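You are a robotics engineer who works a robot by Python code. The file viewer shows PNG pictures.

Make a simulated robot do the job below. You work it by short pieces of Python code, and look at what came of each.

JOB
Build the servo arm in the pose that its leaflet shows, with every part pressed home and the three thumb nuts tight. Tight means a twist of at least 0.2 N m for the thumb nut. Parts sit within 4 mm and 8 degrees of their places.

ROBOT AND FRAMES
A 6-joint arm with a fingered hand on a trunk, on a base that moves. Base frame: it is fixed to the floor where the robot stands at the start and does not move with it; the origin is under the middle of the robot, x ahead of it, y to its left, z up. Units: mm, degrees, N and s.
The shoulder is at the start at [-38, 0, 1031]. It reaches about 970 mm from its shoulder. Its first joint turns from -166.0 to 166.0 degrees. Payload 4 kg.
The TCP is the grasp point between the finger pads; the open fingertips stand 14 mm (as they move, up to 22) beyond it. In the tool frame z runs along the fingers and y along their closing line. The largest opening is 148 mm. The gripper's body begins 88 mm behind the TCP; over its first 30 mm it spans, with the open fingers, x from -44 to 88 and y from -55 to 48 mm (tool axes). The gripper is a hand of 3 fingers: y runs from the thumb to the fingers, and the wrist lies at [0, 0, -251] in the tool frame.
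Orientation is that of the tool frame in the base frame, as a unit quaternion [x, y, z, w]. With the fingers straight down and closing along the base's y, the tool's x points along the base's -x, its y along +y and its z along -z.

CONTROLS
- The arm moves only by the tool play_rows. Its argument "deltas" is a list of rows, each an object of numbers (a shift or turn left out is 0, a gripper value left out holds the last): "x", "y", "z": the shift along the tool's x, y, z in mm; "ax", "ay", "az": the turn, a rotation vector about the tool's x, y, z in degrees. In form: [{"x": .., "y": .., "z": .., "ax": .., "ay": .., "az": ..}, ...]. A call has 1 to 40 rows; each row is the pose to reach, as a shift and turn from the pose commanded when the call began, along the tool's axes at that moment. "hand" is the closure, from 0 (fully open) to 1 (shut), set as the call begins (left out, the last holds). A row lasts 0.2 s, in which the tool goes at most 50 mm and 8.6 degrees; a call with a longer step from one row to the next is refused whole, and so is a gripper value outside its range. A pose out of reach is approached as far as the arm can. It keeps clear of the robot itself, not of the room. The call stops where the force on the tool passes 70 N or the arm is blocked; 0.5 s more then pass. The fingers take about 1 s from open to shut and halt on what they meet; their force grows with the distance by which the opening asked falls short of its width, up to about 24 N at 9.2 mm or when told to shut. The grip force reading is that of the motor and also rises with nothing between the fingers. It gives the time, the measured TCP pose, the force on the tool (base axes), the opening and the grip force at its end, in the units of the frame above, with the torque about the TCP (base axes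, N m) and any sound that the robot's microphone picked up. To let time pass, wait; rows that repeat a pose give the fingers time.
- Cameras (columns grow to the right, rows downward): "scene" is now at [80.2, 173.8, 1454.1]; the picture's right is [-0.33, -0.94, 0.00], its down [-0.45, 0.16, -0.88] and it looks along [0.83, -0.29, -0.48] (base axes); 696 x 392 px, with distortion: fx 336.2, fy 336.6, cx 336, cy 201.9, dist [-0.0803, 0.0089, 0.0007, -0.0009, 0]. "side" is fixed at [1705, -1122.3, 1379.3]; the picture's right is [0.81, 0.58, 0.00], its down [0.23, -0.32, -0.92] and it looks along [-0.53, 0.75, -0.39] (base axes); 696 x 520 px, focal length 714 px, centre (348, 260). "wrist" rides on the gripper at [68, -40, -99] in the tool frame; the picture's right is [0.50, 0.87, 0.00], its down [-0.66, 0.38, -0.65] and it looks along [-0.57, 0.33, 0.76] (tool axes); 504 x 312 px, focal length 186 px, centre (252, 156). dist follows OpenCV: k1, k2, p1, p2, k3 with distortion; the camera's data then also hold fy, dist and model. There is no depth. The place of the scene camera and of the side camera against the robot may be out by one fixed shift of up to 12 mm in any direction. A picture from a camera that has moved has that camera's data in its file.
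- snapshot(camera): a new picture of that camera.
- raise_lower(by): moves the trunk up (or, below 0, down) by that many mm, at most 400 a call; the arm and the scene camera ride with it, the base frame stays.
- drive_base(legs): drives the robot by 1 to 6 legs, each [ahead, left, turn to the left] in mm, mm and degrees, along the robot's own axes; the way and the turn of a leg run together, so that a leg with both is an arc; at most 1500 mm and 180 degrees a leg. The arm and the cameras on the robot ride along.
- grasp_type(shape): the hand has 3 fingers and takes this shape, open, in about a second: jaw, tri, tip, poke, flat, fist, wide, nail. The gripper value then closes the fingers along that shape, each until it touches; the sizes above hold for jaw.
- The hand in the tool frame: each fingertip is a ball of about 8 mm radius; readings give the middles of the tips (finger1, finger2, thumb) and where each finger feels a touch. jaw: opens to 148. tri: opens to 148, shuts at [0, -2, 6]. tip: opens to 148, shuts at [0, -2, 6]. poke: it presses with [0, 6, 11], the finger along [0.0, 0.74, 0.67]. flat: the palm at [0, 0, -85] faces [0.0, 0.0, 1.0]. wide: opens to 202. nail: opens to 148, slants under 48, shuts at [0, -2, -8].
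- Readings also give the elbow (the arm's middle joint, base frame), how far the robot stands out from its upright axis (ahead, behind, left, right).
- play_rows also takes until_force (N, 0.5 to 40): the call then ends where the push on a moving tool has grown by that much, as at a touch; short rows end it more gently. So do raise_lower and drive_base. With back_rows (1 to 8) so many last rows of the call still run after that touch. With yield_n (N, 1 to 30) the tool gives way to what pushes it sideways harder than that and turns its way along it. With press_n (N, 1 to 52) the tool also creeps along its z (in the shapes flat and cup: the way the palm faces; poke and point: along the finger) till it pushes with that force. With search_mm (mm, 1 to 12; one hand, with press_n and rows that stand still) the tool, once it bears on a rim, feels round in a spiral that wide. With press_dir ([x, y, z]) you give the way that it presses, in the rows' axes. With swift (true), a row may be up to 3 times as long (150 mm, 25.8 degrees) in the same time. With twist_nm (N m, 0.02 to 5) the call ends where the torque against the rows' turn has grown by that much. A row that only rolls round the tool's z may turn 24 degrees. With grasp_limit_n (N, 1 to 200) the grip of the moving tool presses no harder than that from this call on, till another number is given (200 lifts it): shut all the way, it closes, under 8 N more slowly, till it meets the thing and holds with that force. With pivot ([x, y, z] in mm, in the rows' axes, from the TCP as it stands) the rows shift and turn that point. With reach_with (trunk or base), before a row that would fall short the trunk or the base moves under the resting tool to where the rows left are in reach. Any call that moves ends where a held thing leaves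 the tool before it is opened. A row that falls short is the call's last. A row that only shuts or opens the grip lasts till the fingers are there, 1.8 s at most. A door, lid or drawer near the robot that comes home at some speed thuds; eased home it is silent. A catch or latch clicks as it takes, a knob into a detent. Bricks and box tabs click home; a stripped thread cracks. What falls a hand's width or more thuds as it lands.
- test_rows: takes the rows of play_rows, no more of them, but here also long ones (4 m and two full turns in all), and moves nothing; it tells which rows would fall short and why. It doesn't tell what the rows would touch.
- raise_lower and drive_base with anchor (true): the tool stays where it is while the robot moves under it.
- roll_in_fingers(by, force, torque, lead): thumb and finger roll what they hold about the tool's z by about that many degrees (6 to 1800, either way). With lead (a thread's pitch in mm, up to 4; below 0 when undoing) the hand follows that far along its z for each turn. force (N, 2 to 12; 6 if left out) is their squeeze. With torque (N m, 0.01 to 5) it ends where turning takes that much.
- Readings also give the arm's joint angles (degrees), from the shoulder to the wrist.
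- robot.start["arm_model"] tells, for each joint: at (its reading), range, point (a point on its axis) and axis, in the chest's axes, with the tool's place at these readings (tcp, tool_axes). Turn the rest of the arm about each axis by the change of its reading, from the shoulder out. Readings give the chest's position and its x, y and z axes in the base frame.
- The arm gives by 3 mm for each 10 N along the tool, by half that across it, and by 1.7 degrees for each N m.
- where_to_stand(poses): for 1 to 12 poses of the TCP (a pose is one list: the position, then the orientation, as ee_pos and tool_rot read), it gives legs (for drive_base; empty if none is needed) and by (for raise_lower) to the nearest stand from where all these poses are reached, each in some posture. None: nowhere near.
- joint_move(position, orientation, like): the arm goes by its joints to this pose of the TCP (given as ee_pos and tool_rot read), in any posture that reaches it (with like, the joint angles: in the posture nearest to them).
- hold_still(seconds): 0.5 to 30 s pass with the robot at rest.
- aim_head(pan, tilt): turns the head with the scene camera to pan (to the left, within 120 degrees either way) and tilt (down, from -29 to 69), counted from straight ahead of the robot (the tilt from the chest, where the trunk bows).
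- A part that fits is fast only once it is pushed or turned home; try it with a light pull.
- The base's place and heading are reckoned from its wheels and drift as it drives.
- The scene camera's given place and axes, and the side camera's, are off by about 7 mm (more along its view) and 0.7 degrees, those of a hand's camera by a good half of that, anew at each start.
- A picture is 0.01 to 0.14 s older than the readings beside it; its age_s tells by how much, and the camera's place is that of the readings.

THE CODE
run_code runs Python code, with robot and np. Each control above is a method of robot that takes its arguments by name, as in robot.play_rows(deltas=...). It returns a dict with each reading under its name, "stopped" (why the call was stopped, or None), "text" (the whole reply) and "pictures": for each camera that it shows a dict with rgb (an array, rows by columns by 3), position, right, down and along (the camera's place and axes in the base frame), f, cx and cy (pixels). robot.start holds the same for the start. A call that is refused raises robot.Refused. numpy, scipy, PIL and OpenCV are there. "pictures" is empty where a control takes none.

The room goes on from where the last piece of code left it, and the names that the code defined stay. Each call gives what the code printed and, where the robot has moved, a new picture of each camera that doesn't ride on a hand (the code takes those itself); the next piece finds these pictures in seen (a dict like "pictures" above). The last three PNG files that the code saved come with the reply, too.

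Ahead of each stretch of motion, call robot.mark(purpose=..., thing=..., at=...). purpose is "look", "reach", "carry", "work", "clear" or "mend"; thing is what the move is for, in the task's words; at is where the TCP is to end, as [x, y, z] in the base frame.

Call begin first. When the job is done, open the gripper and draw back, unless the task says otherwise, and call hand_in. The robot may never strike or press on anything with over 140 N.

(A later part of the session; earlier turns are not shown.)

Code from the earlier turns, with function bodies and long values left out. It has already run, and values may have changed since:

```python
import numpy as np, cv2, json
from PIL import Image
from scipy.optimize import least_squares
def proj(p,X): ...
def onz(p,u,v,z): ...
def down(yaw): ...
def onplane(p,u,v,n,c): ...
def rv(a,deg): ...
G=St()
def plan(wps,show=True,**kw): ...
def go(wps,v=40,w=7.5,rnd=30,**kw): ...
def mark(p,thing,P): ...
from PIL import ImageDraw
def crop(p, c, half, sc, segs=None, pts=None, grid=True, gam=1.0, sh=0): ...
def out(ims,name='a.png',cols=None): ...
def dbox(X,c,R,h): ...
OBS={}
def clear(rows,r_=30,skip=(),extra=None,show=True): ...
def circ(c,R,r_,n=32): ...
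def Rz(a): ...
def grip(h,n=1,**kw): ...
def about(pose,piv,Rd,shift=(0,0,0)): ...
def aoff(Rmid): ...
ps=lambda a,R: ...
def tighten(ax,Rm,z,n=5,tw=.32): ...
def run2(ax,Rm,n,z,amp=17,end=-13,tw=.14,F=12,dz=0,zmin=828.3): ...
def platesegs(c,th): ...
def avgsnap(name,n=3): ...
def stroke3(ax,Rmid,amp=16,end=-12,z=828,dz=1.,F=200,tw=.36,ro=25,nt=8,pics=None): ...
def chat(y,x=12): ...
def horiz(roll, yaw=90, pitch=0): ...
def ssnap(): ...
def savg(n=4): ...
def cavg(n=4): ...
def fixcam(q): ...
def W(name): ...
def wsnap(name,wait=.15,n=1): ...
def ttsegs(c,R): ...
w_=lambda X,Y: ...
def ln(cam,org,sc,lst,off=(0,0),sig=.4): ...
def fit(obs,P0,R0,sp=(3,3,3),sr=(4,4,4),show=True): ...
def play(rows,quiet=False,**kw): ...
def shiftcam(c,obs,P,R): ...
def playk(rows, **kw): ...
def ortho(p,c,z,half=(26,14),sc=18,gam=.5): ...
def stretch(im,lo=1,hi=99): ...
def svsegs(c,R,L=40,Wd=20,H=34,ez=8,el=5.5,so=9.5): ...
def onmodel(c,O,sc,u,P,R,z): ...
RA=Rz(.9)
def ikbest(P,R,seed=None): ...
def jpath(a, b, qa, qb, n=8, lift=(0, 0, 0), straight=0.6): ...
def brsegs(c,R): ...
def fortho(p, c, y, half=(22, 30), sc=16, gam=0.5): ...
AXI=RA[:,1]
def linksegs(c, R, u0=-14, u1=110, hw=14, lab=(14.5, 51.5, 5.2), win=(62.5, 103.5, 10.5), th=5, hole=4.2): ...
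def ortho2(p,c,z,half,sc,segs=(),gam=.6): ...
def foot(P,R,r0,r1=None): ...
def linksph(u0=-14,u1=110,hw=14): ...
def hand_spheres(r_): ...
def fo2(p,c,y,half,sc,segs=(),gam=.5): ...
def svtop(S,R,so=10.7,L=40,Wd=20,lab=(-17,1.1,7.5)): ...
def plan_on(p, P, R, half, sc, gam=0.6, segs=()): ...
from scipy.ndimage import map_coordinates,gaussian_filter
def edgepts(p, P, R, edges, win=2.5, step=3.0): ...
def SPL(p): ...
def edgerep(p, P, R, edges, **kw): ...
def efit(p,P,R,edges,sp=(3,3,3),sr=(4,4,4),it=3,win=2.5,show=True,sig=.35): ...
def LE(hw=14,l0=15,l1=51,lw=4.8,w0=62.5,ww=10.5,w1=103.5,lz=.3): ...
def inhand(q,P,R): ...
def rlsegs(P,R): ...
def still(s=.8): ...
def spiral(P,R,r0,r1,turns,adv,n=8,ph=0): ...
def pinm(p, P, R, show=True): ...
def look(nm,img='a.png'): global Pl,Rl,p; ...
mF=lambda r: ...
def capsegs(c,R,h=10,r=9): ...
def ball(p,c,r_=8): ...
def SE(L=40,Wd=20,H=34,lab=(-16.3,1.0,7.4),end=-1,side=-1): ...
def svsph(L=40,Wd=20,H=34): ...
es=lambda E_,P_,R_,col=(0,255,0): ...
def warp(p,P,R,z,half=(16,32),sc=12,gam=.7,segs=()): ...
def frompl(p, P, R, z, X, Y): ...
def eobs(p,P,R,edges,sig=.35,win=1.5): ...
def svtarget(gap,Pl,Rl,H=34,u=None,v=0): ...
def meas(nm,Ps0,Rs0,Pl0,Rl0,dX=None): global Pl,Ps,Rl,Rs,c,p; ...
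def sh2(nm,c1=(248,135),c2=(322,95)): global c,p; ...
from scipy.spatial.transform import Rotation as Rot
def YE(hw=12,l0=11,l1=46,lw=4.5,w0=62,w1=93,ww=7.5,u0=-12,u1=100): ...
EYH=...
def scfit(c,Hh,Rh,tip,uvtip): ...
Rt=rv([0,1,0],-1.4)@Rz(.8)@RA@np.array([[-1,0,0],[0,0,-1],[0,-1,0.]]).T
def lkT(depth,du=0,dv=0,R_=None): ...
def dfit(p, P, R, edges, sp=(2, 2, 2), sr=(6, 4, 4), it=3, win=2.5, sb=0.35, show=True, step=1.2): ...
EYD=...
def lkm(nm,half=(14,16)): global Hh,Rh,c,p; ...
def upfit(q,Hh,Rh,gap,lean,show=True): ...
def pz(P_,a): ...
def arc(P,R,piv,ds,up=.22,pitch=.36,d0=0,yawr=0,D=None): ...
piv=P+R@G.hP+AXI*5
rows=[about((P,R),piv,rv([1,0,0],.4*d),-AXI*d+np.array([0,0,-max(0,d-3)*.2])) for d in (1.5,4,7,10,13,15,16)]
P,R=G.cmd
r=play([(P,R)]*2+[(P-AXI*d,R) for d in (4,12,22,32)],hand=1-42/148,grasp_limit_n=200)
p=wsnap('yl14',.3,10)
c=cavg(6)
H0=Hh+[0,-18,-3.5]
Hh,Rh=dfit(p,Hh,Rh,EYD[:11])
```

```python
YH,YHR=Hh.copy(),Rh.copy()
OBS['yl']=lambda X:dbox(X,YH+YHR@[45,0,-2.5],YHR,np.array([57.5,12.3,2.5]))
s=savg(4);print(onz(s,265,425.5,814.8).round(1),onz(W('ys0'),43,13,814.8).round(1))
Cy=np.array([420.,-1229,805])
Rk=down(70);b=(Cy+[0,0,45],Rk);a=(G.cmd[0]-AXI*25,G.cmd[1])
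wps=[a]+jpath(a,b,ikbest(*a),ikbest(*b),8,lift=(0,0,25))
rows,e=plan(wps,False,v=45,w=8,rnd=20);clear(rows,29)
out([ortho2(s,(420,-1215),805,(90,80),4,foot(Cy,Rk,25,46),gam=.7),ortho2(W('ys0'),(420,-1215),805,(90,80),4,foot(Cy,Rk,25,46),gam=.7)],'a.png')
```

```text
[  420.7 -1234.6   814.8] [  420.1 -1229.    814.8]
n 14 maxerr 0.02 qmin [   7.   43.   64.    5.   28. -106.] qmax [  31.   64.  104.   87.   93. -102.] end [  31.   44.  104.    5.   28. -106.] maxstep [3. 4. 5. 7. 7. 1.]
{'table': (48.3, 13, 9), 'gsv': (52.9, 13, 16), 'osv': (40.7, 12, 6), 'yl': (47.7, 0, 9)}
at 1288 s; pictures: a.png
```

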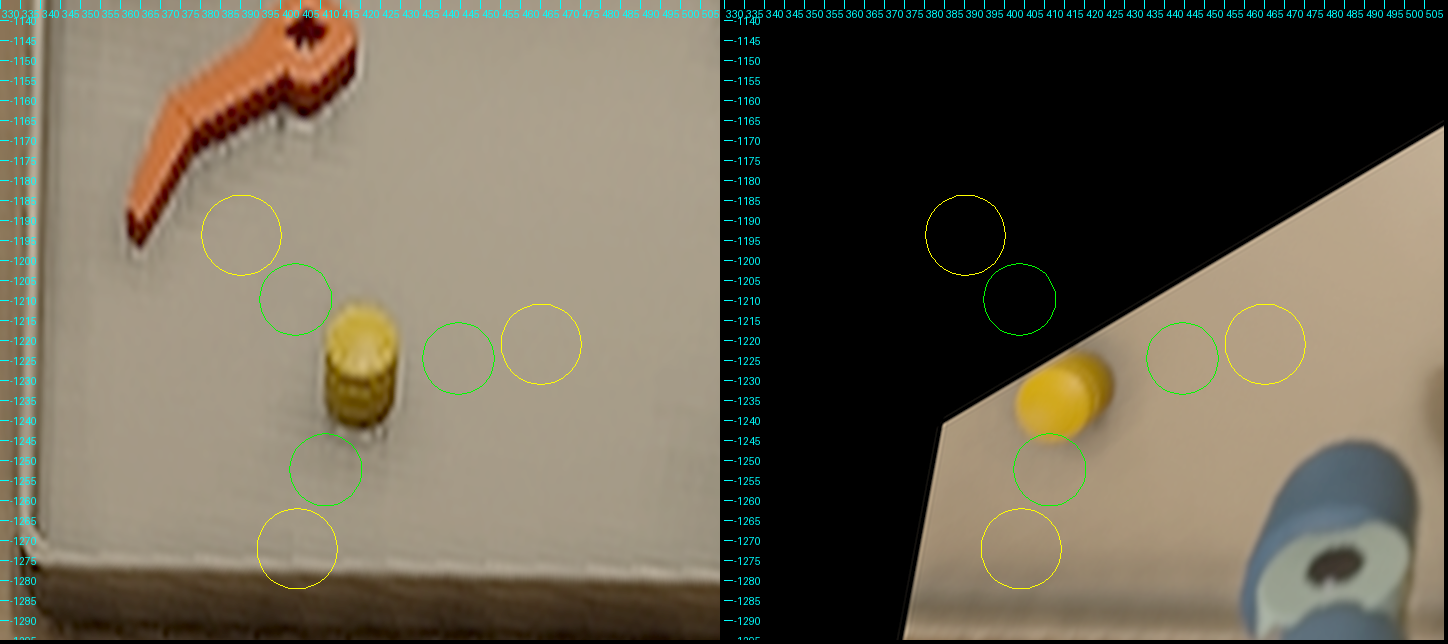

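```python
Cy=np.array([419.,-1233,805]);Rk=down(52);b=(Cy+[0,0,60],Rk)
wps=[a]+jpath(a,b,ikbest(*a),ikbest(*b),8,lift=(0,0,25))+[(Cy+[0,0,24],Rk)]
mark('reach','yellow cap',Cy+[0,0,2])
r=go(wps,v=42,w=8,rnd=20,hand=1-35/148);print(r['fingertips'])
p=wsnap('yc0',.1,8)
out([ortho2(p,Cy,814.3,(22,22),14,[circ(Cy,np.eye(3),9)],gam=.8),ortho2(p,Cy,804.8,(22,22),14,[circ(Cy,np.eye(3),9)],gam=.8),crop(p,(252,135),(60,60),5,gam=.7)],'a.png')
```

```text
t=1291.3 P=[  419.8 -1231.9   829. ] err=[0.8 1.1 0. ] [ 0.2 -0.2  0.2] F=[ 0.4  0.1 -0.3] Tq=[0.   0.01 0.  ] open=33.8 gf=0.0 q=[ 32.  47. 103.   6.  27. -90.]
[[22.4, 13.4, -8.3], [-21.2, 13.3, -8.8], [-0.6, -25.9, -8.8]]
crop origin 192 75 sc 5
at 1291 s; pictures: scene, side, a.png
```

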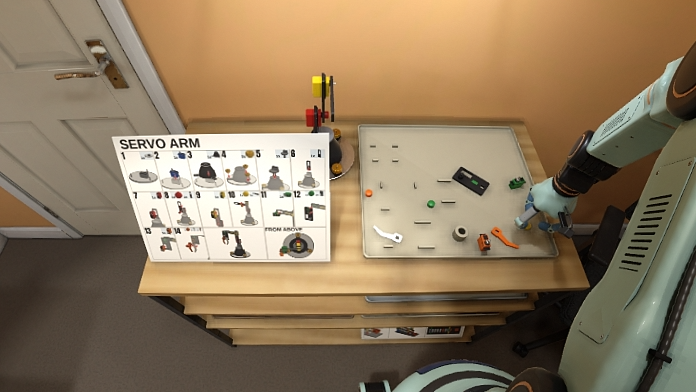

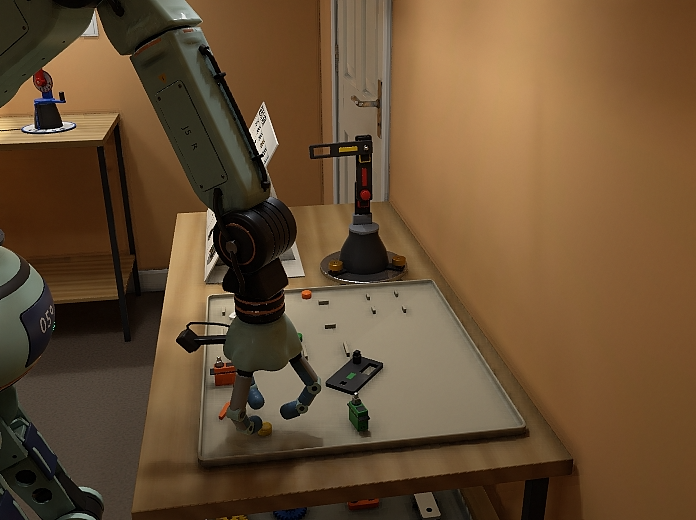

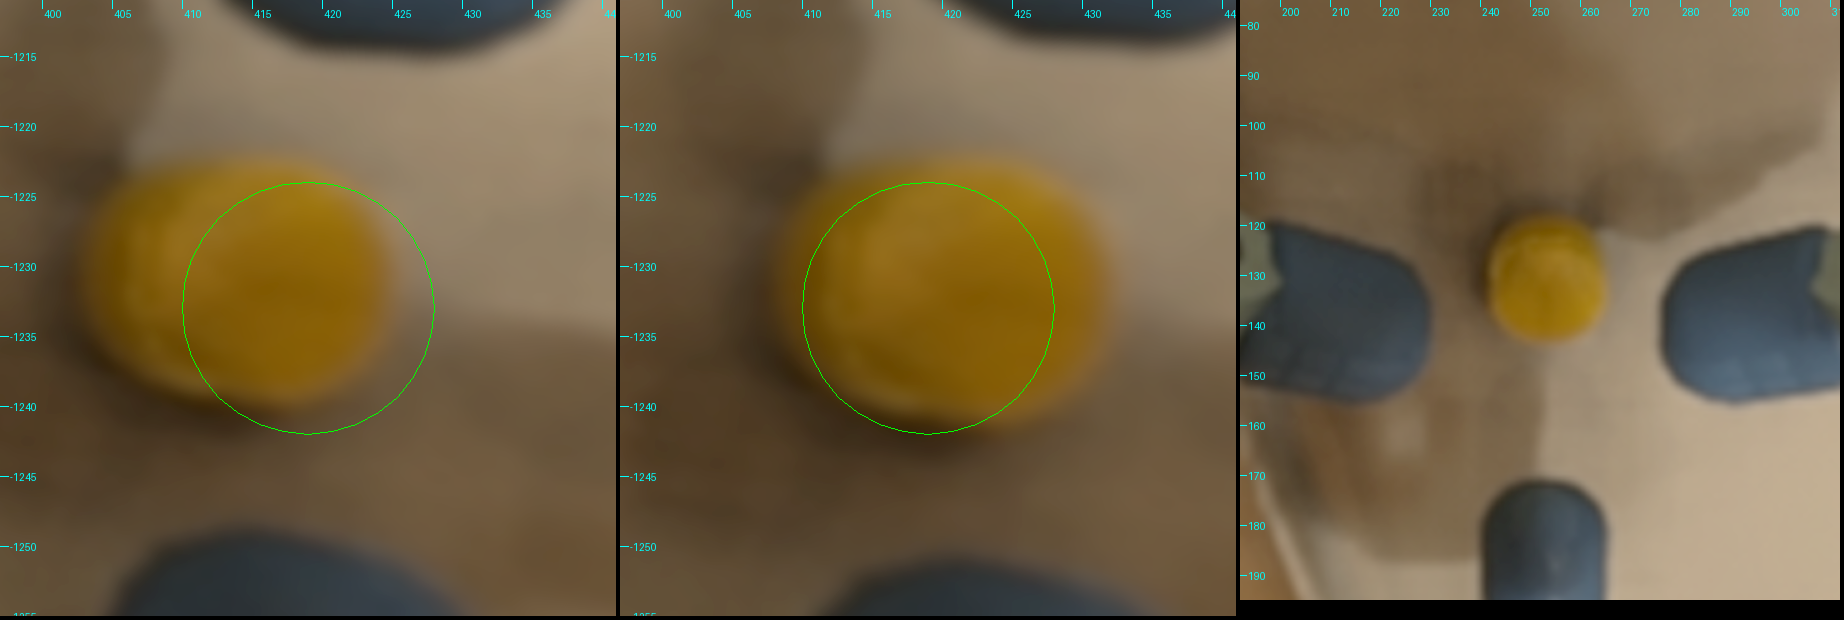

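```python
Cy=np.array([417,-1231.2,804.8]);P,R=G.cmd;dP=P-G.P
Pg=np.r_[Cy[:2],807.2]+dP
r=go([(Pg+[0,0,12],R),(Pg,R)],v=7,rnd=4)
r=grip(1.0,1,grasp_limit_n=8)
p=wsnap('yc1',.1,8)
I3d=np.diag([1,-1,-1.])
def capfit(p,c0,Rc,h=10,r_=9,rr=1.5,show=True):
    # silhouette fit of the cap; Rc z points from base to top
    t=np.linspace(0,2*np.pi,72,endpoint=False)
    rings=[(r_,0),(r_,h-rr),(r_-rr*.3,h-rr*.3),(r_-rr,h)]
    def hull(c):
        uv=np.vstack([proj(p,c+np.c_[a*np.cos(t),a*np.sin(t),np.full(72,z)]@Rc.T) for a,z in rings]).astype('f4');return cv2.convexHull(uv)[:,0]
    return hull(c0)
def drawhull(p,hl,cpx,half,sc,gam=.7):
    im=Image.fromarray(crop(p,cpx,half,sc,gam=gam));d=ImageDraw.Draw(im);u0,v0=int(round(cpx[0]-half[0])),int(round(cpx[1]-half[1]))
    for h_,col in hl: d.line([tuple((x-[u0,v0])*sc) for x in list(h_)+[h_[0]]],fill=col)
    return np.array(im)
c_=G.P+G.R@[-.3,-.7,G.P[2]-804.8];print(G.P[2]-804.8)
out([drawhull(p,[(capfit(p,c_,np.eye(3)),(0,255,0))],(252,153),(30,30),14)],'a.png')
```

```text
t=1292.5 P=[  417.  -1232.5   806.7] err=[ 0.4 -0.7 -0.5] [ 0.1 -0.1  0.1] F=[-0.1 -0.8 -0.3] Tq=[ 0.02 -0.02 -0.02] open=33.8 gf=0.1 q=[ 32.  49. 102.   6.  24. -90.]
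t=1293.9 P=[  417.  -1232.5   806.8] err=[ 0.2 -0.4 -0.2] [ 0. -0.  0.] F=[ 0.3 -0.4  0.6] Tq=[ 0.01 -0.01  0.01] open=15.0 gf=8.3 q=[ 32.  49. 102.   6.  24. -90.] | mean force: [0.2, -0.03, 0.38] | touch: [[8.9, 3.7, -7.3], [-6.3, 4.2, -6.0], [0.9, -10.2, -6.1]]
  tips [[13.8, 6.8, -9.1], [-10.8, 6.2, -9.2], [-0.4, -16.2, -8.6]]
2.0
crop origin 222 123 sc 14
at 1294 s; pictures: scene, side, a.png
```

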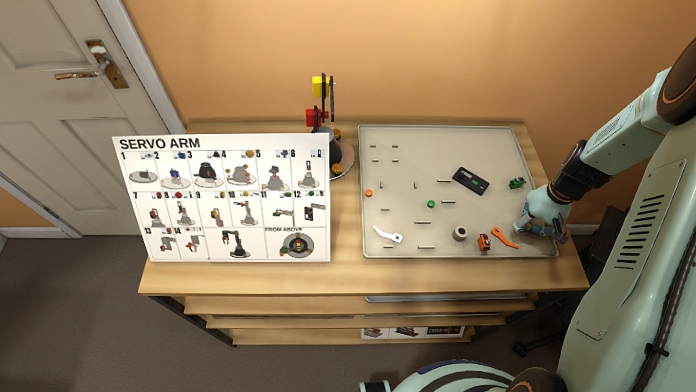

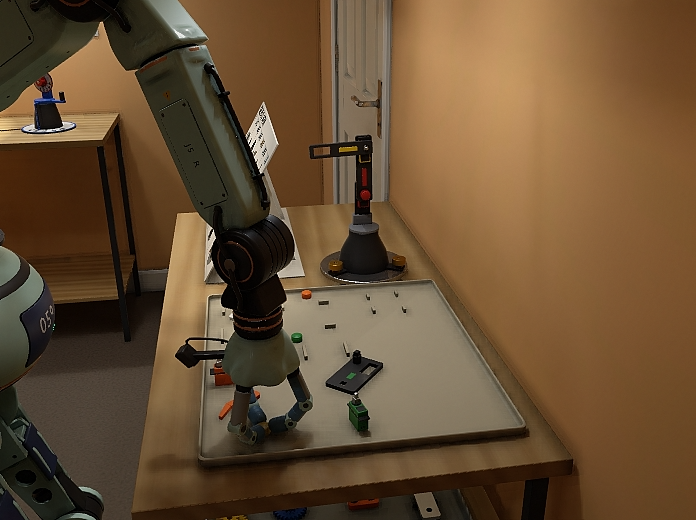

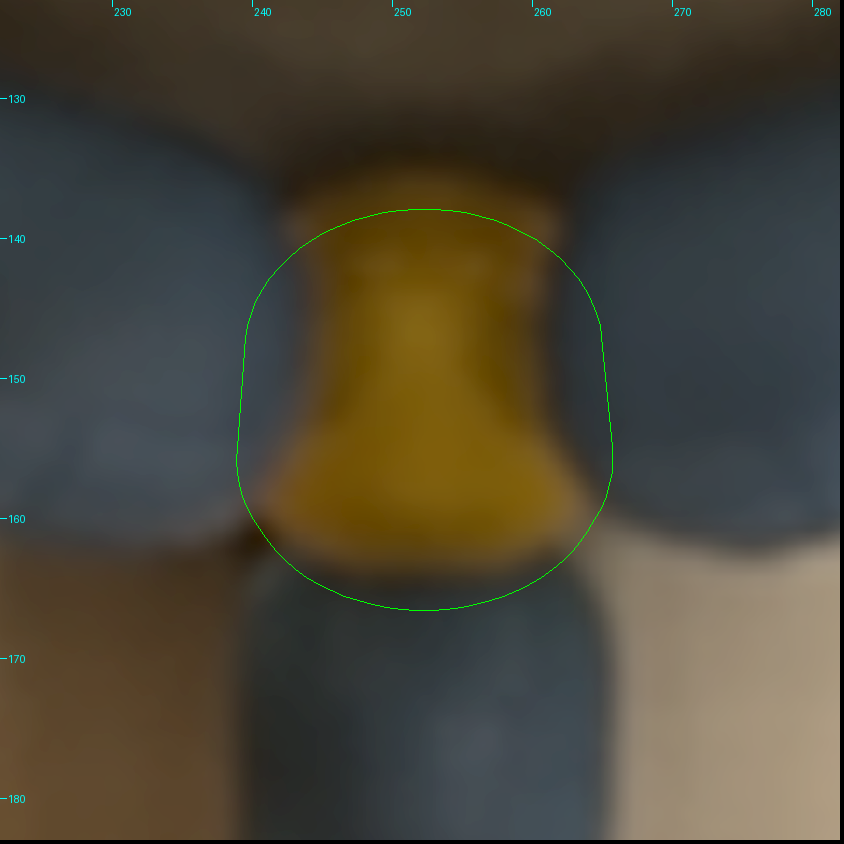

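```python
G.hP=np.array([1.1,-.8,2.8]);G.hR=Rz(-30)@I3d
Rc=rv([1,0,0],-.5)@RA@horiz(30)
YHn=np.array([651.8,-754.3,1052.3])
Ppre=YHn-AXI*14-Rc@G.hP
mark('carry','yellow cap',YHn-Rc@G.hP)
a=(G.cmd[0]+[0,0,60],G.cmd[1]);b=(Ppre-AXI*45,Rc)
wps=[(G.cmd[0]+[0,0,25],G.cmd[1]),a]+jpath(a,b,ikbest(*a),ikbest(*b),8,lift=(0,0,25))+[(Ppre,Rc)]
rows,e=plan(wps,False,v=38,w=8,rnd=20);clear(rows,16)
r=go(wps,v=38,w=8,rnd=20);print(r['fingertips'])
def capm(nm,H0,R0):
    global p,c,Hh,Rh
    p=wsnap(nm,.2,10);c=cavg(6)
    Hh,Rh=efit(p,H0,R0,[EYD[k] for k in (0,1,3,4,5,6)],sp=(3,3,3),sr=(1,3,3),win=4,it=4,show=False);Hh,Rh=dfit(p,Hh,Rh,[EYD[k] for k in (0,1,3,4,5,6)],sr=(1.5,4,4))
    cb=G.P+G.R@G.hP;print('link',Hh.round(1),np.degrees(Rot.from_matrix(Rh@Rt.T).as_rotvec()).round(1),'cap base in link frame',(Rh.T@(cb-Hh)).round(2))
    out([drawhull(p,[(capfit(p,cb,G.R@I3d),(0,255,0)),(capfit(p,Hh,Rh,h=7,r_=3,rr=1),(255,0,255))],(252,140),(30,40),10),crop(c,(334,86),(14,18),22,gam=.8)],'a.png')
capm('yc2',YH,YHR)
```

```text
n 18 maxerr 0.03 qmin [  4.  42.  55.   5.  26. -99.] qmax [ 32.  69. 104.  86.  97. -89.] end [  4.  68.  56.  86.  95. -99.] maxstep [3. 5. 7. 6. 7. 1.]
{'table': (25.6, 0, 31), 'br': (56.5, 17, 28), 'gsv': (46.0, 0, 14), 'osv': (40.2, 0, 3), 'rl': (39.2, 17, 9), 'ys': (29.3, 17, 9), 'yl': (16.0, 17, 31)}
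t=1298.1 P=[ 655.3 -770.5 1050.8] err=[ 1.9  0.6 -1.7] [-0.2  0.4 -0.1] F=[-0.7  0.1  0.4] Tq=[ 0.01 -0.05 -0.02] open=13.5 gf=5.2 q=[  4.  68.  56.  86.  94. -98.] | touch: [[9.1, 3.2, -2.6], [-5.2, 2.9, -3.4], [0.2, -10.6, -3.2]]
[[10.9, 6.4, -8.8], [-9.9, 5.3, -9.1], [-0.3, -14.9, -9.5]]
dfit d [ 0.01  0.11 -1.42 -1.53 -1.27 -0.13] +- [0.32 0.15 1.52 1.94 0.54 0.06] rms 0.13 {'lab+': (0.11, 38), 'lab-': (0.27, 38), 'lab1': (0.8, 8), 's+': (-0.15, 84), 's-': (-0.04, 83), 'w0b': (-0.42, 19)}
link [ 653.3 -754.  1050.9] [-0.3 -0.5 -1.2] cap base in link frame [-0.43  0.35 13.78]
crop origin 222 100 sc 10
crop origin 320 68 sc 22
at 1298 s; pictures: scene, side, a.png
```

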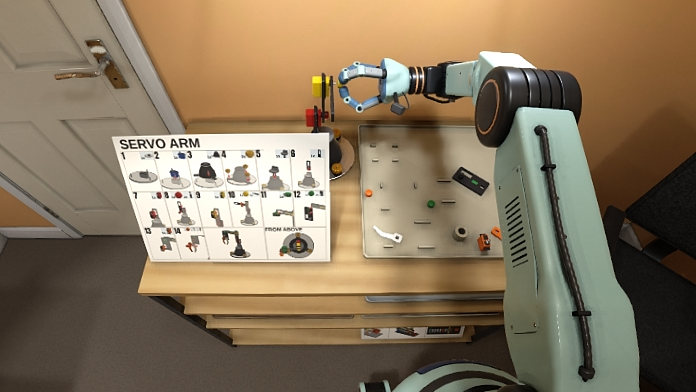

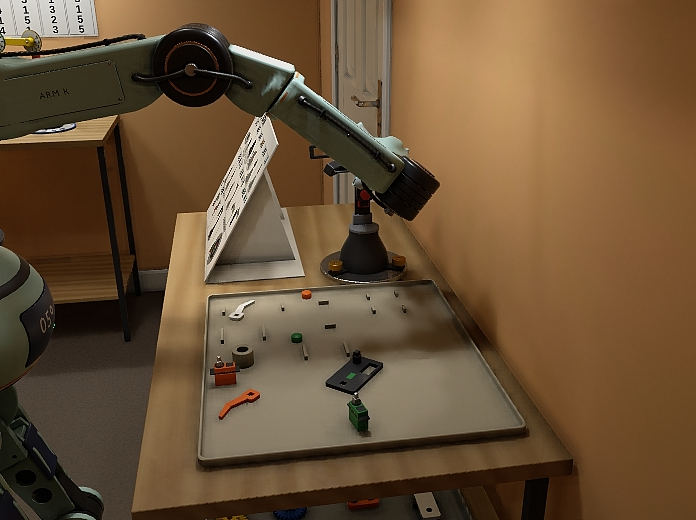

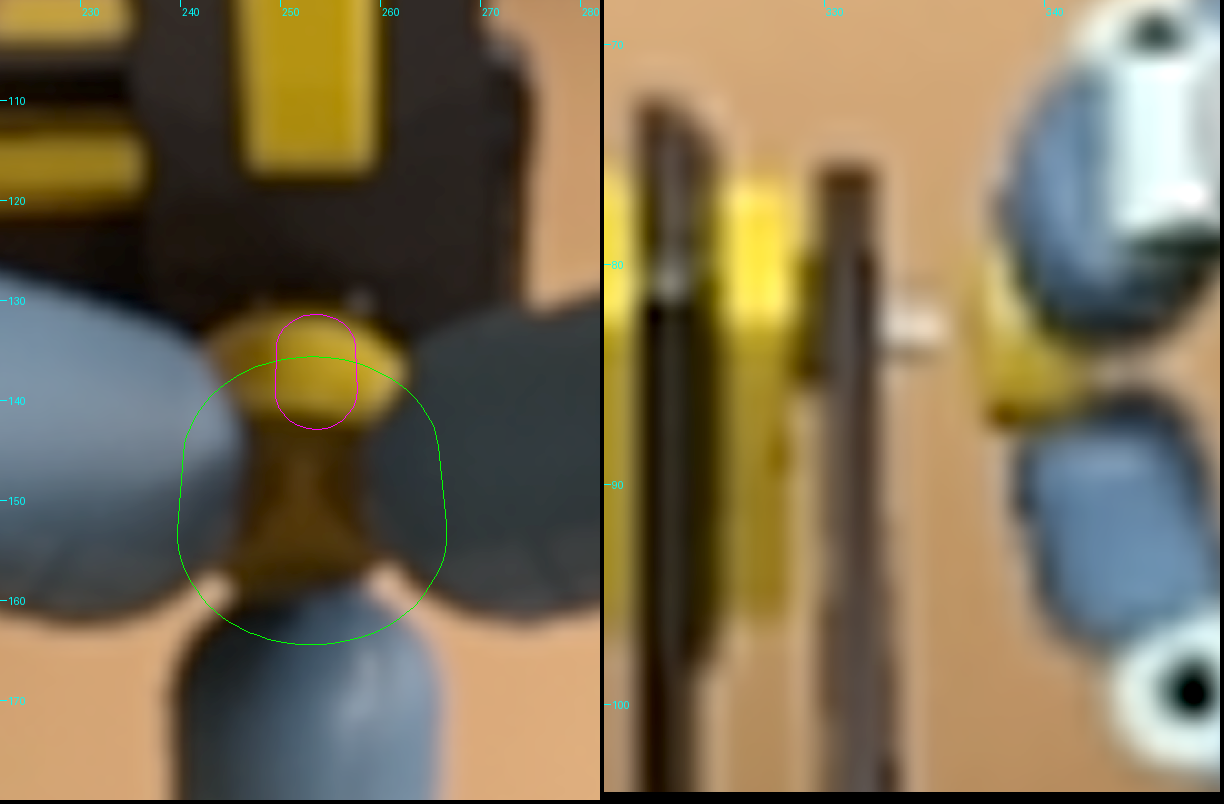

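```python
Hh,Rh=dfit(p,Hh,Rh,[EYD[k] for k in (0,1,2,3,4,5)],sr=(1.5,4,4));print(Hh.round(2),(Rh.T@(G.P-Hh)).round(2))
edgerep(p,Hh,Rh,EYD[:7]+[((64.7,-6,0),(64.7,6,0),'w0f')],step=1.2)
for g in (9.5,10.5,11.5):
    q=onplane(p,252.5,130.7,Rh[:,2],Rh[:,2]@Hh+g);print(g,(Rh.T@(q-Hh)).round(2)-[9,0,0])
print('nail centroid',(Rh.T@(G.P+G.R@[1.37,-1.5,-3]-Hh)).round(2),'ball centroid',(Rh.T@(G.P+G.R@np.mean(r['fingertips'],0)-Hh)).round(2))
out([plan_on(p,Hh+Rh[:,2]*10.3,Rh,(14,16),24,.7,segs=[circ(Hh+Rh[:,2]*10.3,Rh,9)]),crop(c,(337,84),(7,8),45,gam=1)],'a.png')
```

```text
dfit d [ 0.47 -0.04 -0.03 -0.23 -0.17  0.02] +- [0.3  0.15 0.86 1.34 0.38 0.06] rms 0.12 {'lab+': (0.08, 38), 'lab-': (0.23, 38), 'lab0': (0.02, 7), 'lab1': (-0.01, 9), 's+': (-0.16, 83), 's-': (-0.11, 83)}
[ 652.85 -753.93 1050.91] [-2.22  0.22 16.61]
lab+ 3.89(0.07,38) | lab- -4.08(0.07,38) | lab0 15.50(0.08,7) | lab1 49.20(0.03,9) | s- -12.24(0.08,83) | s+ 12.40(0.07,83) | w0b 64.05(0.07,19) | w0f 64.61(0.07,19)
9.5 [0.32 0.52 9.5 ]
10.5 [ 0.96  0.5  10.5 ]
11.5 [ 1.61  0.47 11.5 ]
nail centroid [-0.27  0.72 19.62] ball centroid [-1.47  0.9  25.76]
crop origin 330 76 sc 45
at 1298 s; pictures: a.png
```

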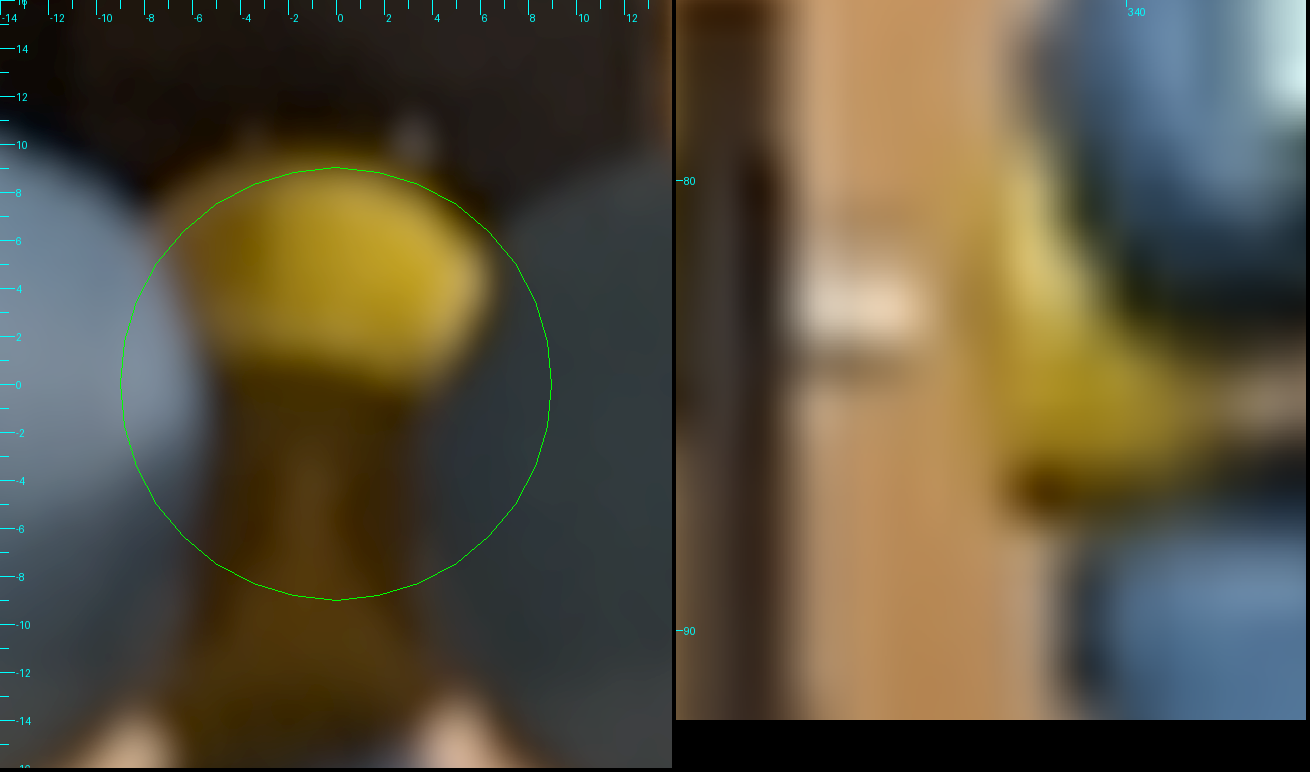

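```python
P,R=G.cmd;P=P-Rh[:,0]*.5-Rh[:,1]*.9
mark('work','yellow cap',G.P+AXI*10)
r=playk([(P+AXI*d+[0,0,.03*d],R) for d in (.8,2.2,3.6,5,6.4,7.8,9.2,10.4)],grasp_limit_n=5.5);print(r['fingertips'])
def cm2(nm,c2=(329,86)):
    global p,c
    p=wsnap(nm,.2,10);c=cavg(6)
    out([crop(p,(252,145),(30,35),11,gam=.7),crop(c,c2,(14,18),22,gam=.8)],'a.png')
cm2('yc3')
```

```text
t=1299.9 P=[ 655.5 -760.2 1052.8] err=[-0.1 -0.1  0.8] [-0.1  0.   0. ] F=[ 0.6 -0.4  0.6] Tq=[0.04 0.01 0.01] open=12.2 gf=4.1 q=[  3.  68.  56.  86.  94. -98.] | touch: [[9.1, 2.3, -1.8], [-5.5, 3.4, -2.2], [-0.2, -10.2, -2.3]]
[[10.9, 7.0, -9.2], [-9.9, 6.5, -9.1], [-0.5, -13.7, -8.5]]
crop origin 222 110 sc 11
crop origin 315 68 sc 22
at 1300 s; pictures: scene, side, a.png
```

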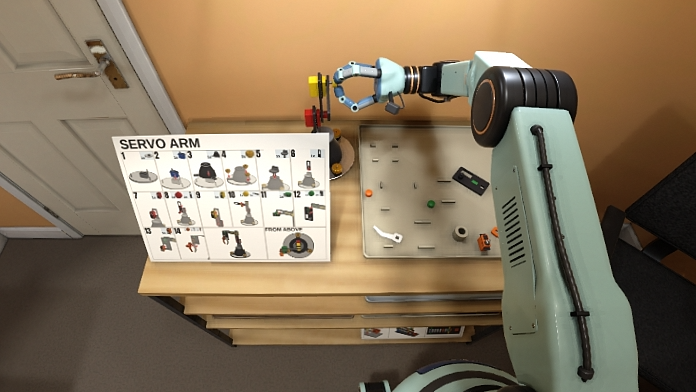

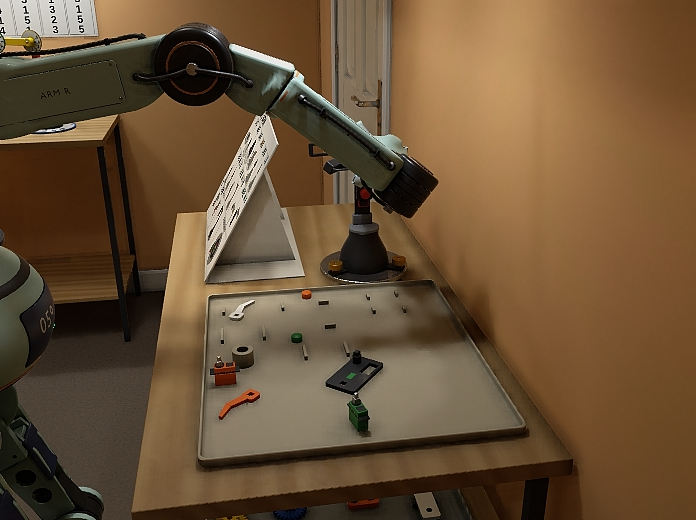

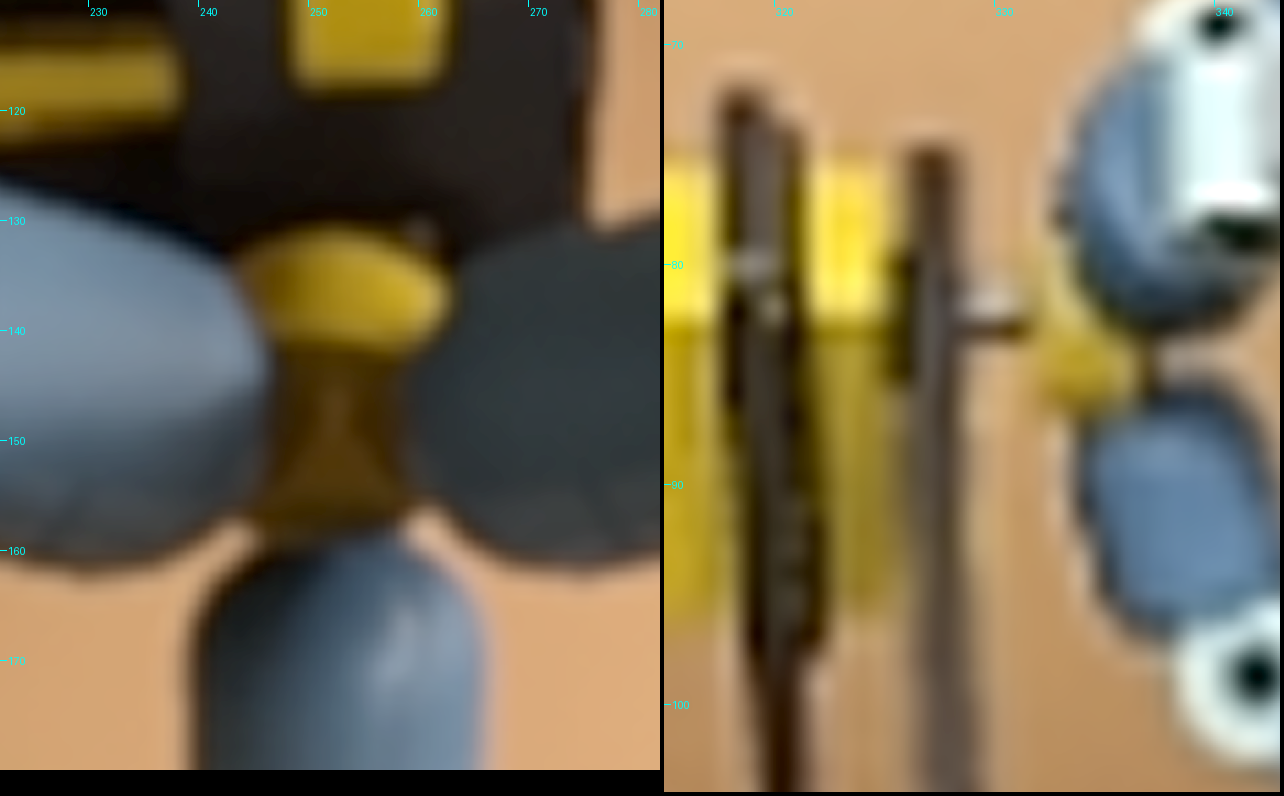

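```python
Hh,Rh=efit(p,Hh+[0,8.5,2.2],rv([1,0,0],-3)@Rh,[EYD[k] for k in (0,1,2,3,4,5)],sp=(3,3,3),sr=(1,3,3),win=3,it=4,show=False)
Hh,Rh=dfit(p,Hh,Rh,[EYD[k] for k in (0,1,2,3,4,5)],sr=(1.5,4,4));print(Hh.round(2),'TCP',(Rh.T@(G.P-Hh)).round(2),np.degrees(Rot.from_matrix(Rh@Rt.T).as_rotvec()).round(1))
def rimpts(p,cx,y0,y1,w=7):
    L=((p['rgb'].astype(float)/255)**2.2);Y=L[...,0]+L[...,1]-2*L[...,2];o=[]
    for u in range(int(cx-w),int(cx+w)+1):
        ys=np.arange(y0,y1,.1);pr=map_coordinates(Y,[ys,np.full(len(ys),u)],order=3);g=pr[10:]-pr[:-10];j=g.argmax();o.append((u,ys[5+j]))
    return np.array(o)
for nm,H_,R_,g in (('yc3',Hh,Rh,7.0),('yc3',Hh,Rh,8.0)):
    q=W(nm);pts=rimpts(q,253,127,138)
    X=np.array([R_.T@(onplane(q,u,v,R_[:,2],R_[:,2]@H_+g)-H_) for u,v in pts])
    f=least_squares(lambda x:np.linalg.norm(X[:,:2]-x,axis=1)-9,[0,0]);print(g,f.x.round(2),f.fun.std().round(2))
print('nail centroid',(Rh.T@(G.P+G.R@[1.13,-1.5,-2.1]-Hh)).round(2),'ball centroid',(Rh.T@(G.P+G.R@np.mean(r['fingertips'],0)-Hh)).round(2))
out([plan_on(p,Hh+Rh[:,2]*7.3,Rh,(14,18),22,.6,segs=[circ(Hh+Rh[:,2]*7.3,Rh,9),(circ(Hh+Rh[:,2]*16.3,Rh,8.5),(255,0,255))]),crop(c,(333,84),(7,8),45,gam=1)],'a.png')
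```

```text
dfit d [-0.16  0.07 -0.21 -0.95  0.54 -0.14] +- [0.31 0.17 0.87 1.64 0.38 0.06] rms 0.12 {'lab+': (-0.05, 39), 'lab-': (0.4, 39), 'lab0': (0.12, 7), 'lab1': (-0.08, 9), 's+': (-0.22, 85), 's-': (-0.02, 84)}
[ 651.92 -746.36 1054.55] TCP [-3.3   2.79 13.72] [-3.8 -0.6 -1. ]
7.0 [-1.42  4.22] 0.07
8.0 [-0.77  4.26] 0.06
nail centroid [-1.54  3.56 15.78] ball centroid [-3.13  3.24 22.64]
crop origin 326 76 sc 45
at 1300 s; pictures: a.png
```

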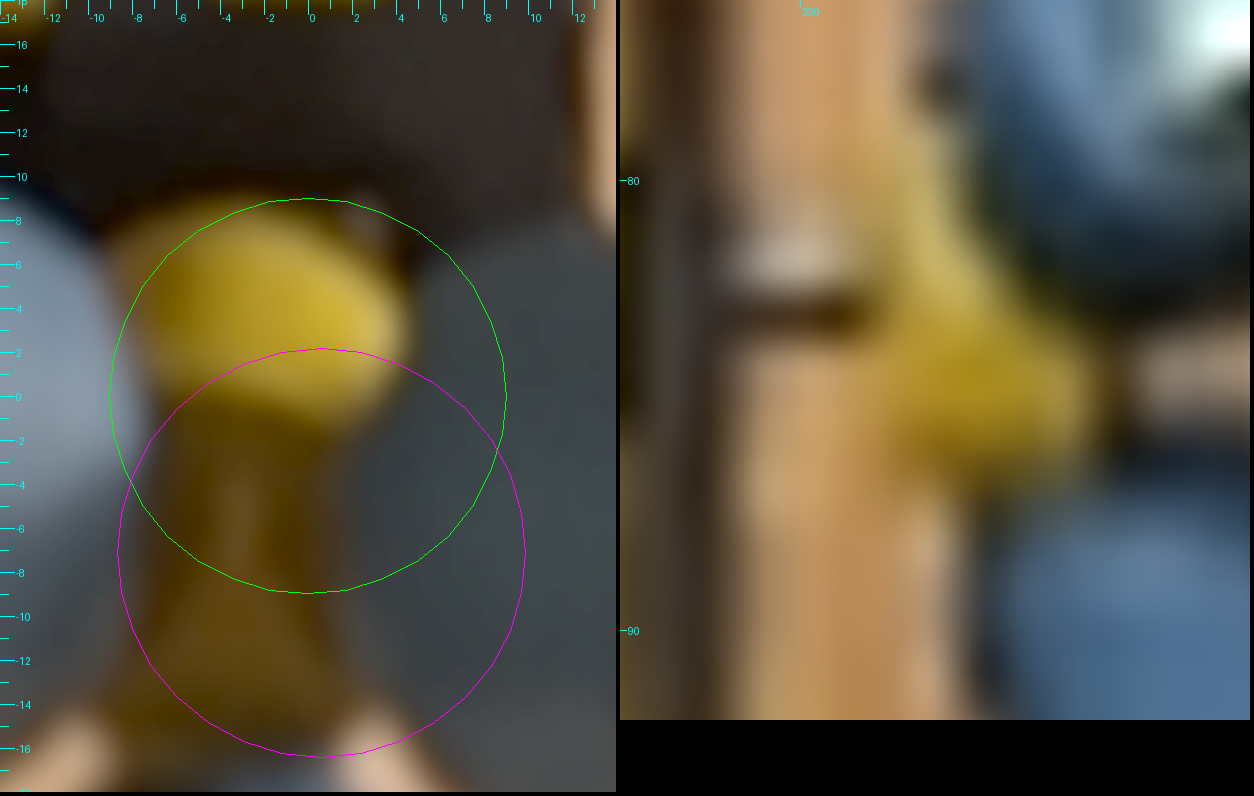

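```python
P,R=G.cmd;piv=P+R@[1.1,-1,6.5]
U_=Rh[:,0];V_=-Rh[:,1]
pts=[(.4,1.0,.3),(.9,2.0,.7),(1.0,2.7,1),(1.6,2.9,1),(1.0,3.1,1),(.4,3.3,1),(1.0,3.5,1),(1.6,3.7,1),(1.0,3.7,1)]
rows=[about((P,R),piv,rv([1,0,0],-2.5*t),U_*u+V_*v+AXI*.3*t) for u,v,t in pts]
r=playk(rows);print(r['fingertips'])
def cm3(nm,g=7.3,c2=(329,86)):
    global p,c,Hh,Rh
    p=wsnap(nm,.2,10);c=cavg(6)
    Hh,Rh=efit(p,Hh,Rh,[EYD[k] for k in (0,1,2,3,4,5)],sp=(3,3,3),sr=(1,3,3),win=4,it=4,show=False)
    Hh,Rh=dfit(p,Hh,Rh,[EYD[k] for k in (0,1,2,3,4,5)],sr=(1.5,4,4),show=False);print(Hh.round(2),'TCP',(Rh.T@(G.P-Hh)).round(2),np.degrees(Rot.from_matrix(Rh@Rt.T).as_rotvec()).round(1))
    out([plan_on(p,Hh+Rh[:,2]*g,Rh,(14,18),22,.6,segs=[circ(Hh+Rh[:,2]*g,Rh,9)]),crop(c,c2,(14,18),22,gam=.8)],'a.png')
cm3('yc4')
```

```text
t=1301.8 P=[ 652.  -759.  1056.6] err=[-2.4  0.6  0.6] [ 0.3 -0.3 -0. ] F=[ 0.7  0.8 -0.2] Tq=[-0.01 -0.01 -0.02] open=12.1 gf=4.3 q=[  3.  66.  58.  85.  92. -98.] | touch: [[9.1, 1.6, -1.8], [-4.6, 2.5, -2.3], [-1.4, -10.0, -2.0]]
[[10.9, 7.0, -9.2], [-10.1, 6.3, -8.4], [-0.5, -13.7, -8.5]]
[ 649.7  -745.98 1054.51] TCP [-2.17 -1.03 13.14] [-4.2 -1.  -0.8]
crop origin 315 68 sc 22
at 1302 s; pictures: scene, side, a.png
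```

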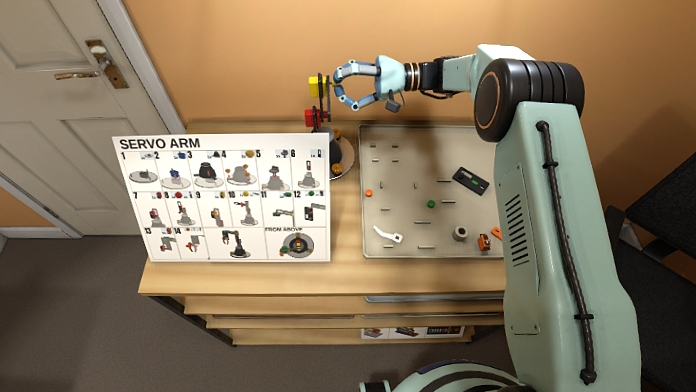

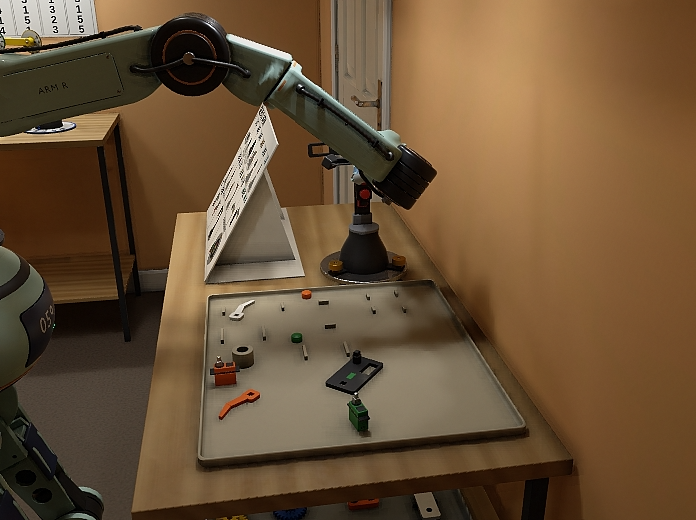

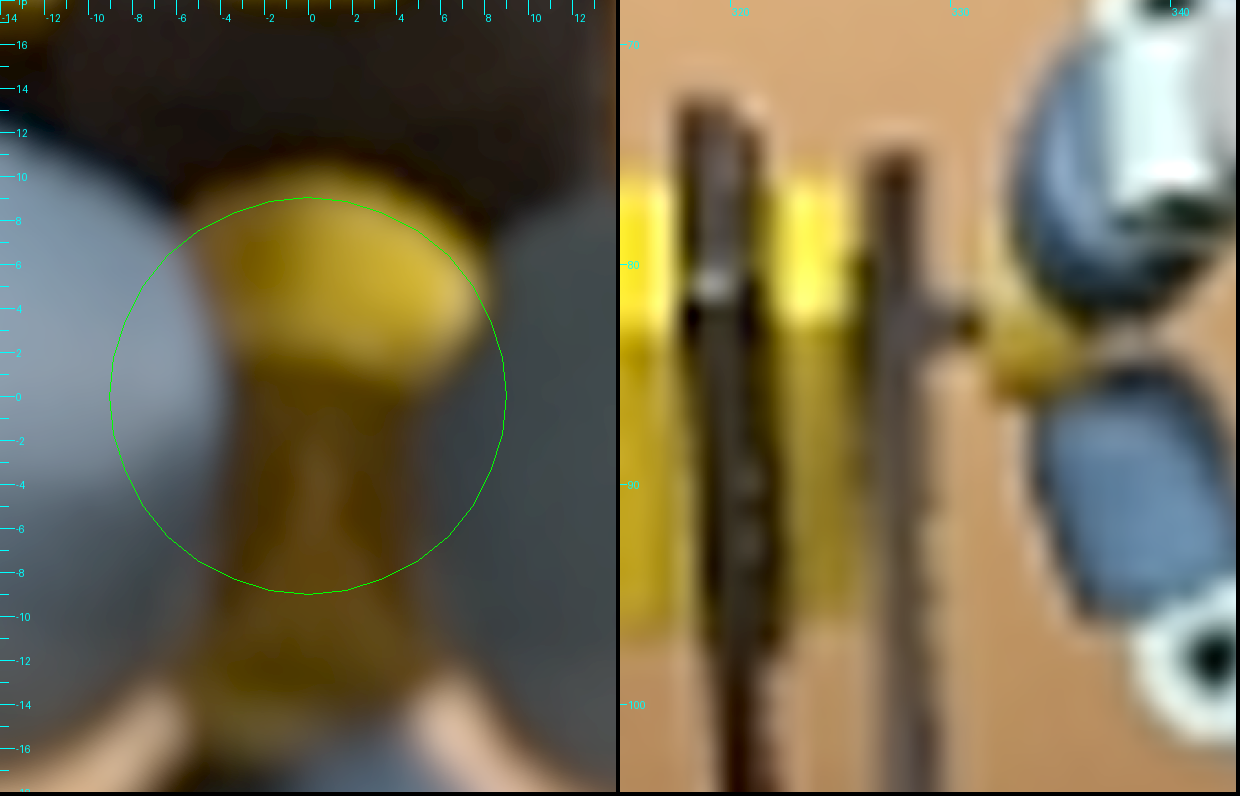

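```python
P,R=G.cmd;N_=-Rh[:,2];P=P-Rh[:,0]*.3
r=playk([(P+AXI*d,R) for d in (.8,1.6,2.4,3.2,4.0,4.0,4.0)]);print(r['fingertips'],mF(r))
cm3('yc5',4)
```

```text
t=1303.3 P=[ 654.9 -755.9 1057.1] err=[ 0.2 -0.4  1.1] [ 0.3 -0.3 -0. ] F=[-0.6  0.3  0.1] Tq=[ 0.02 -0.01  0.01] open=12.2 gf=4.2 q=[  3.  66.  58.  85.  92. -98.] | mean force: [0.24, 0.1, 0.16] | touch: [[8.8, 3.0, -1.3], [-4.9, 2.6, -1.3], [-0.8, -10.0, -1.7]]
[[10.9, 7.0, -9.2], [-9.9, 4.7, -8.5], [-0.5, -13.7, -8.5]] [ 0.24 -0.1   0.16]
[ 649.48 -745.13 1054.97] TCP [-5.28 -0.81 11.07] [-5.9 -0.7 -0.6]
crop origin 315 68 sc 22
at 1303 s; pictures: scene, side, a.png
```

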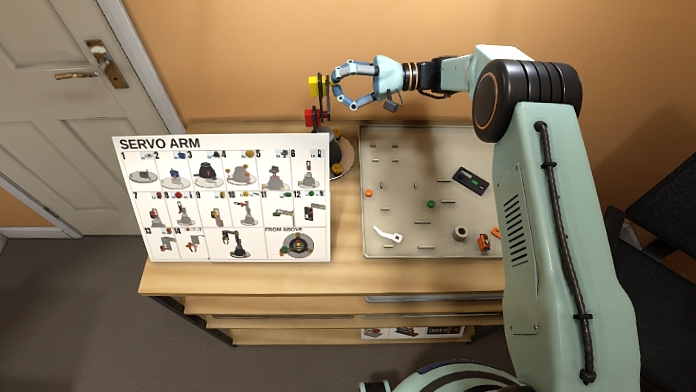

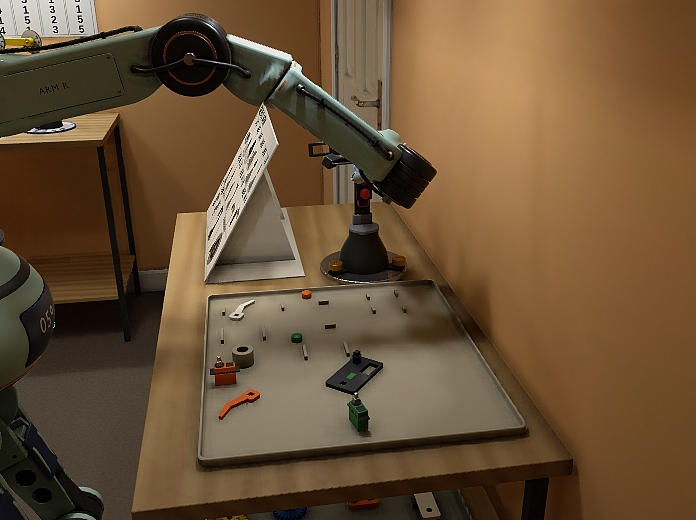

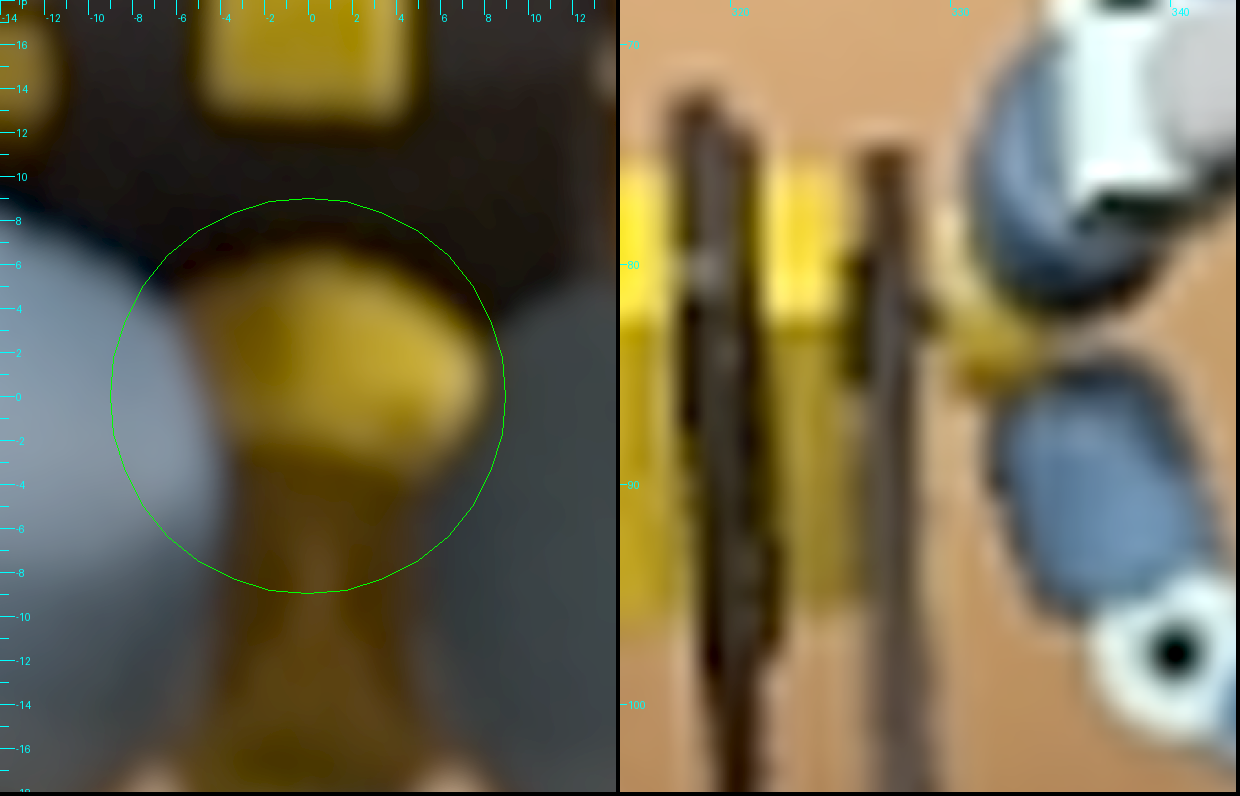

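```python
P,R=G.cmd;piv=P+R@[1.1,-1,6.5]
r=playk(arc(P,R,piv,[1,2,3,4.2,5.4,6.6,7.8,9,10,11,11,11,11,11],up=.1,pitch=.33,d0=2.7));print(r['fingertips'],mF(r))
cm2('yc6',(323,86))
```

```text
t=1306.2 P=[ 653.1 -745.5 1057.4] err=[-1.4 -1.   0.3] [ 0.  -0.3  0.2] F=[-0.4 -2.7  0.3] Tq=[ 0.01 -0.04 -0.01] open=12.2 gf=5.2 q=[  2.  64.  58.  83.  90. -97.] | mean force: [1.68, -1.67, 0.52] | touch: [[9.4, 2.1, -1.7], [-4.5, 3.2, -2.5], [-1.0, -9.5, -2.1]]
[[11.7, 6.2, -9.0], [-9.9, 4.7, -8.5], [-0.1, -14.8, -9.3]] [-0.01 -2.37  0.52]
crop origin 222 110 sc 11
crop origin 309 68 sc 22
at 1306 s; pictures: scene, side, a.png
```

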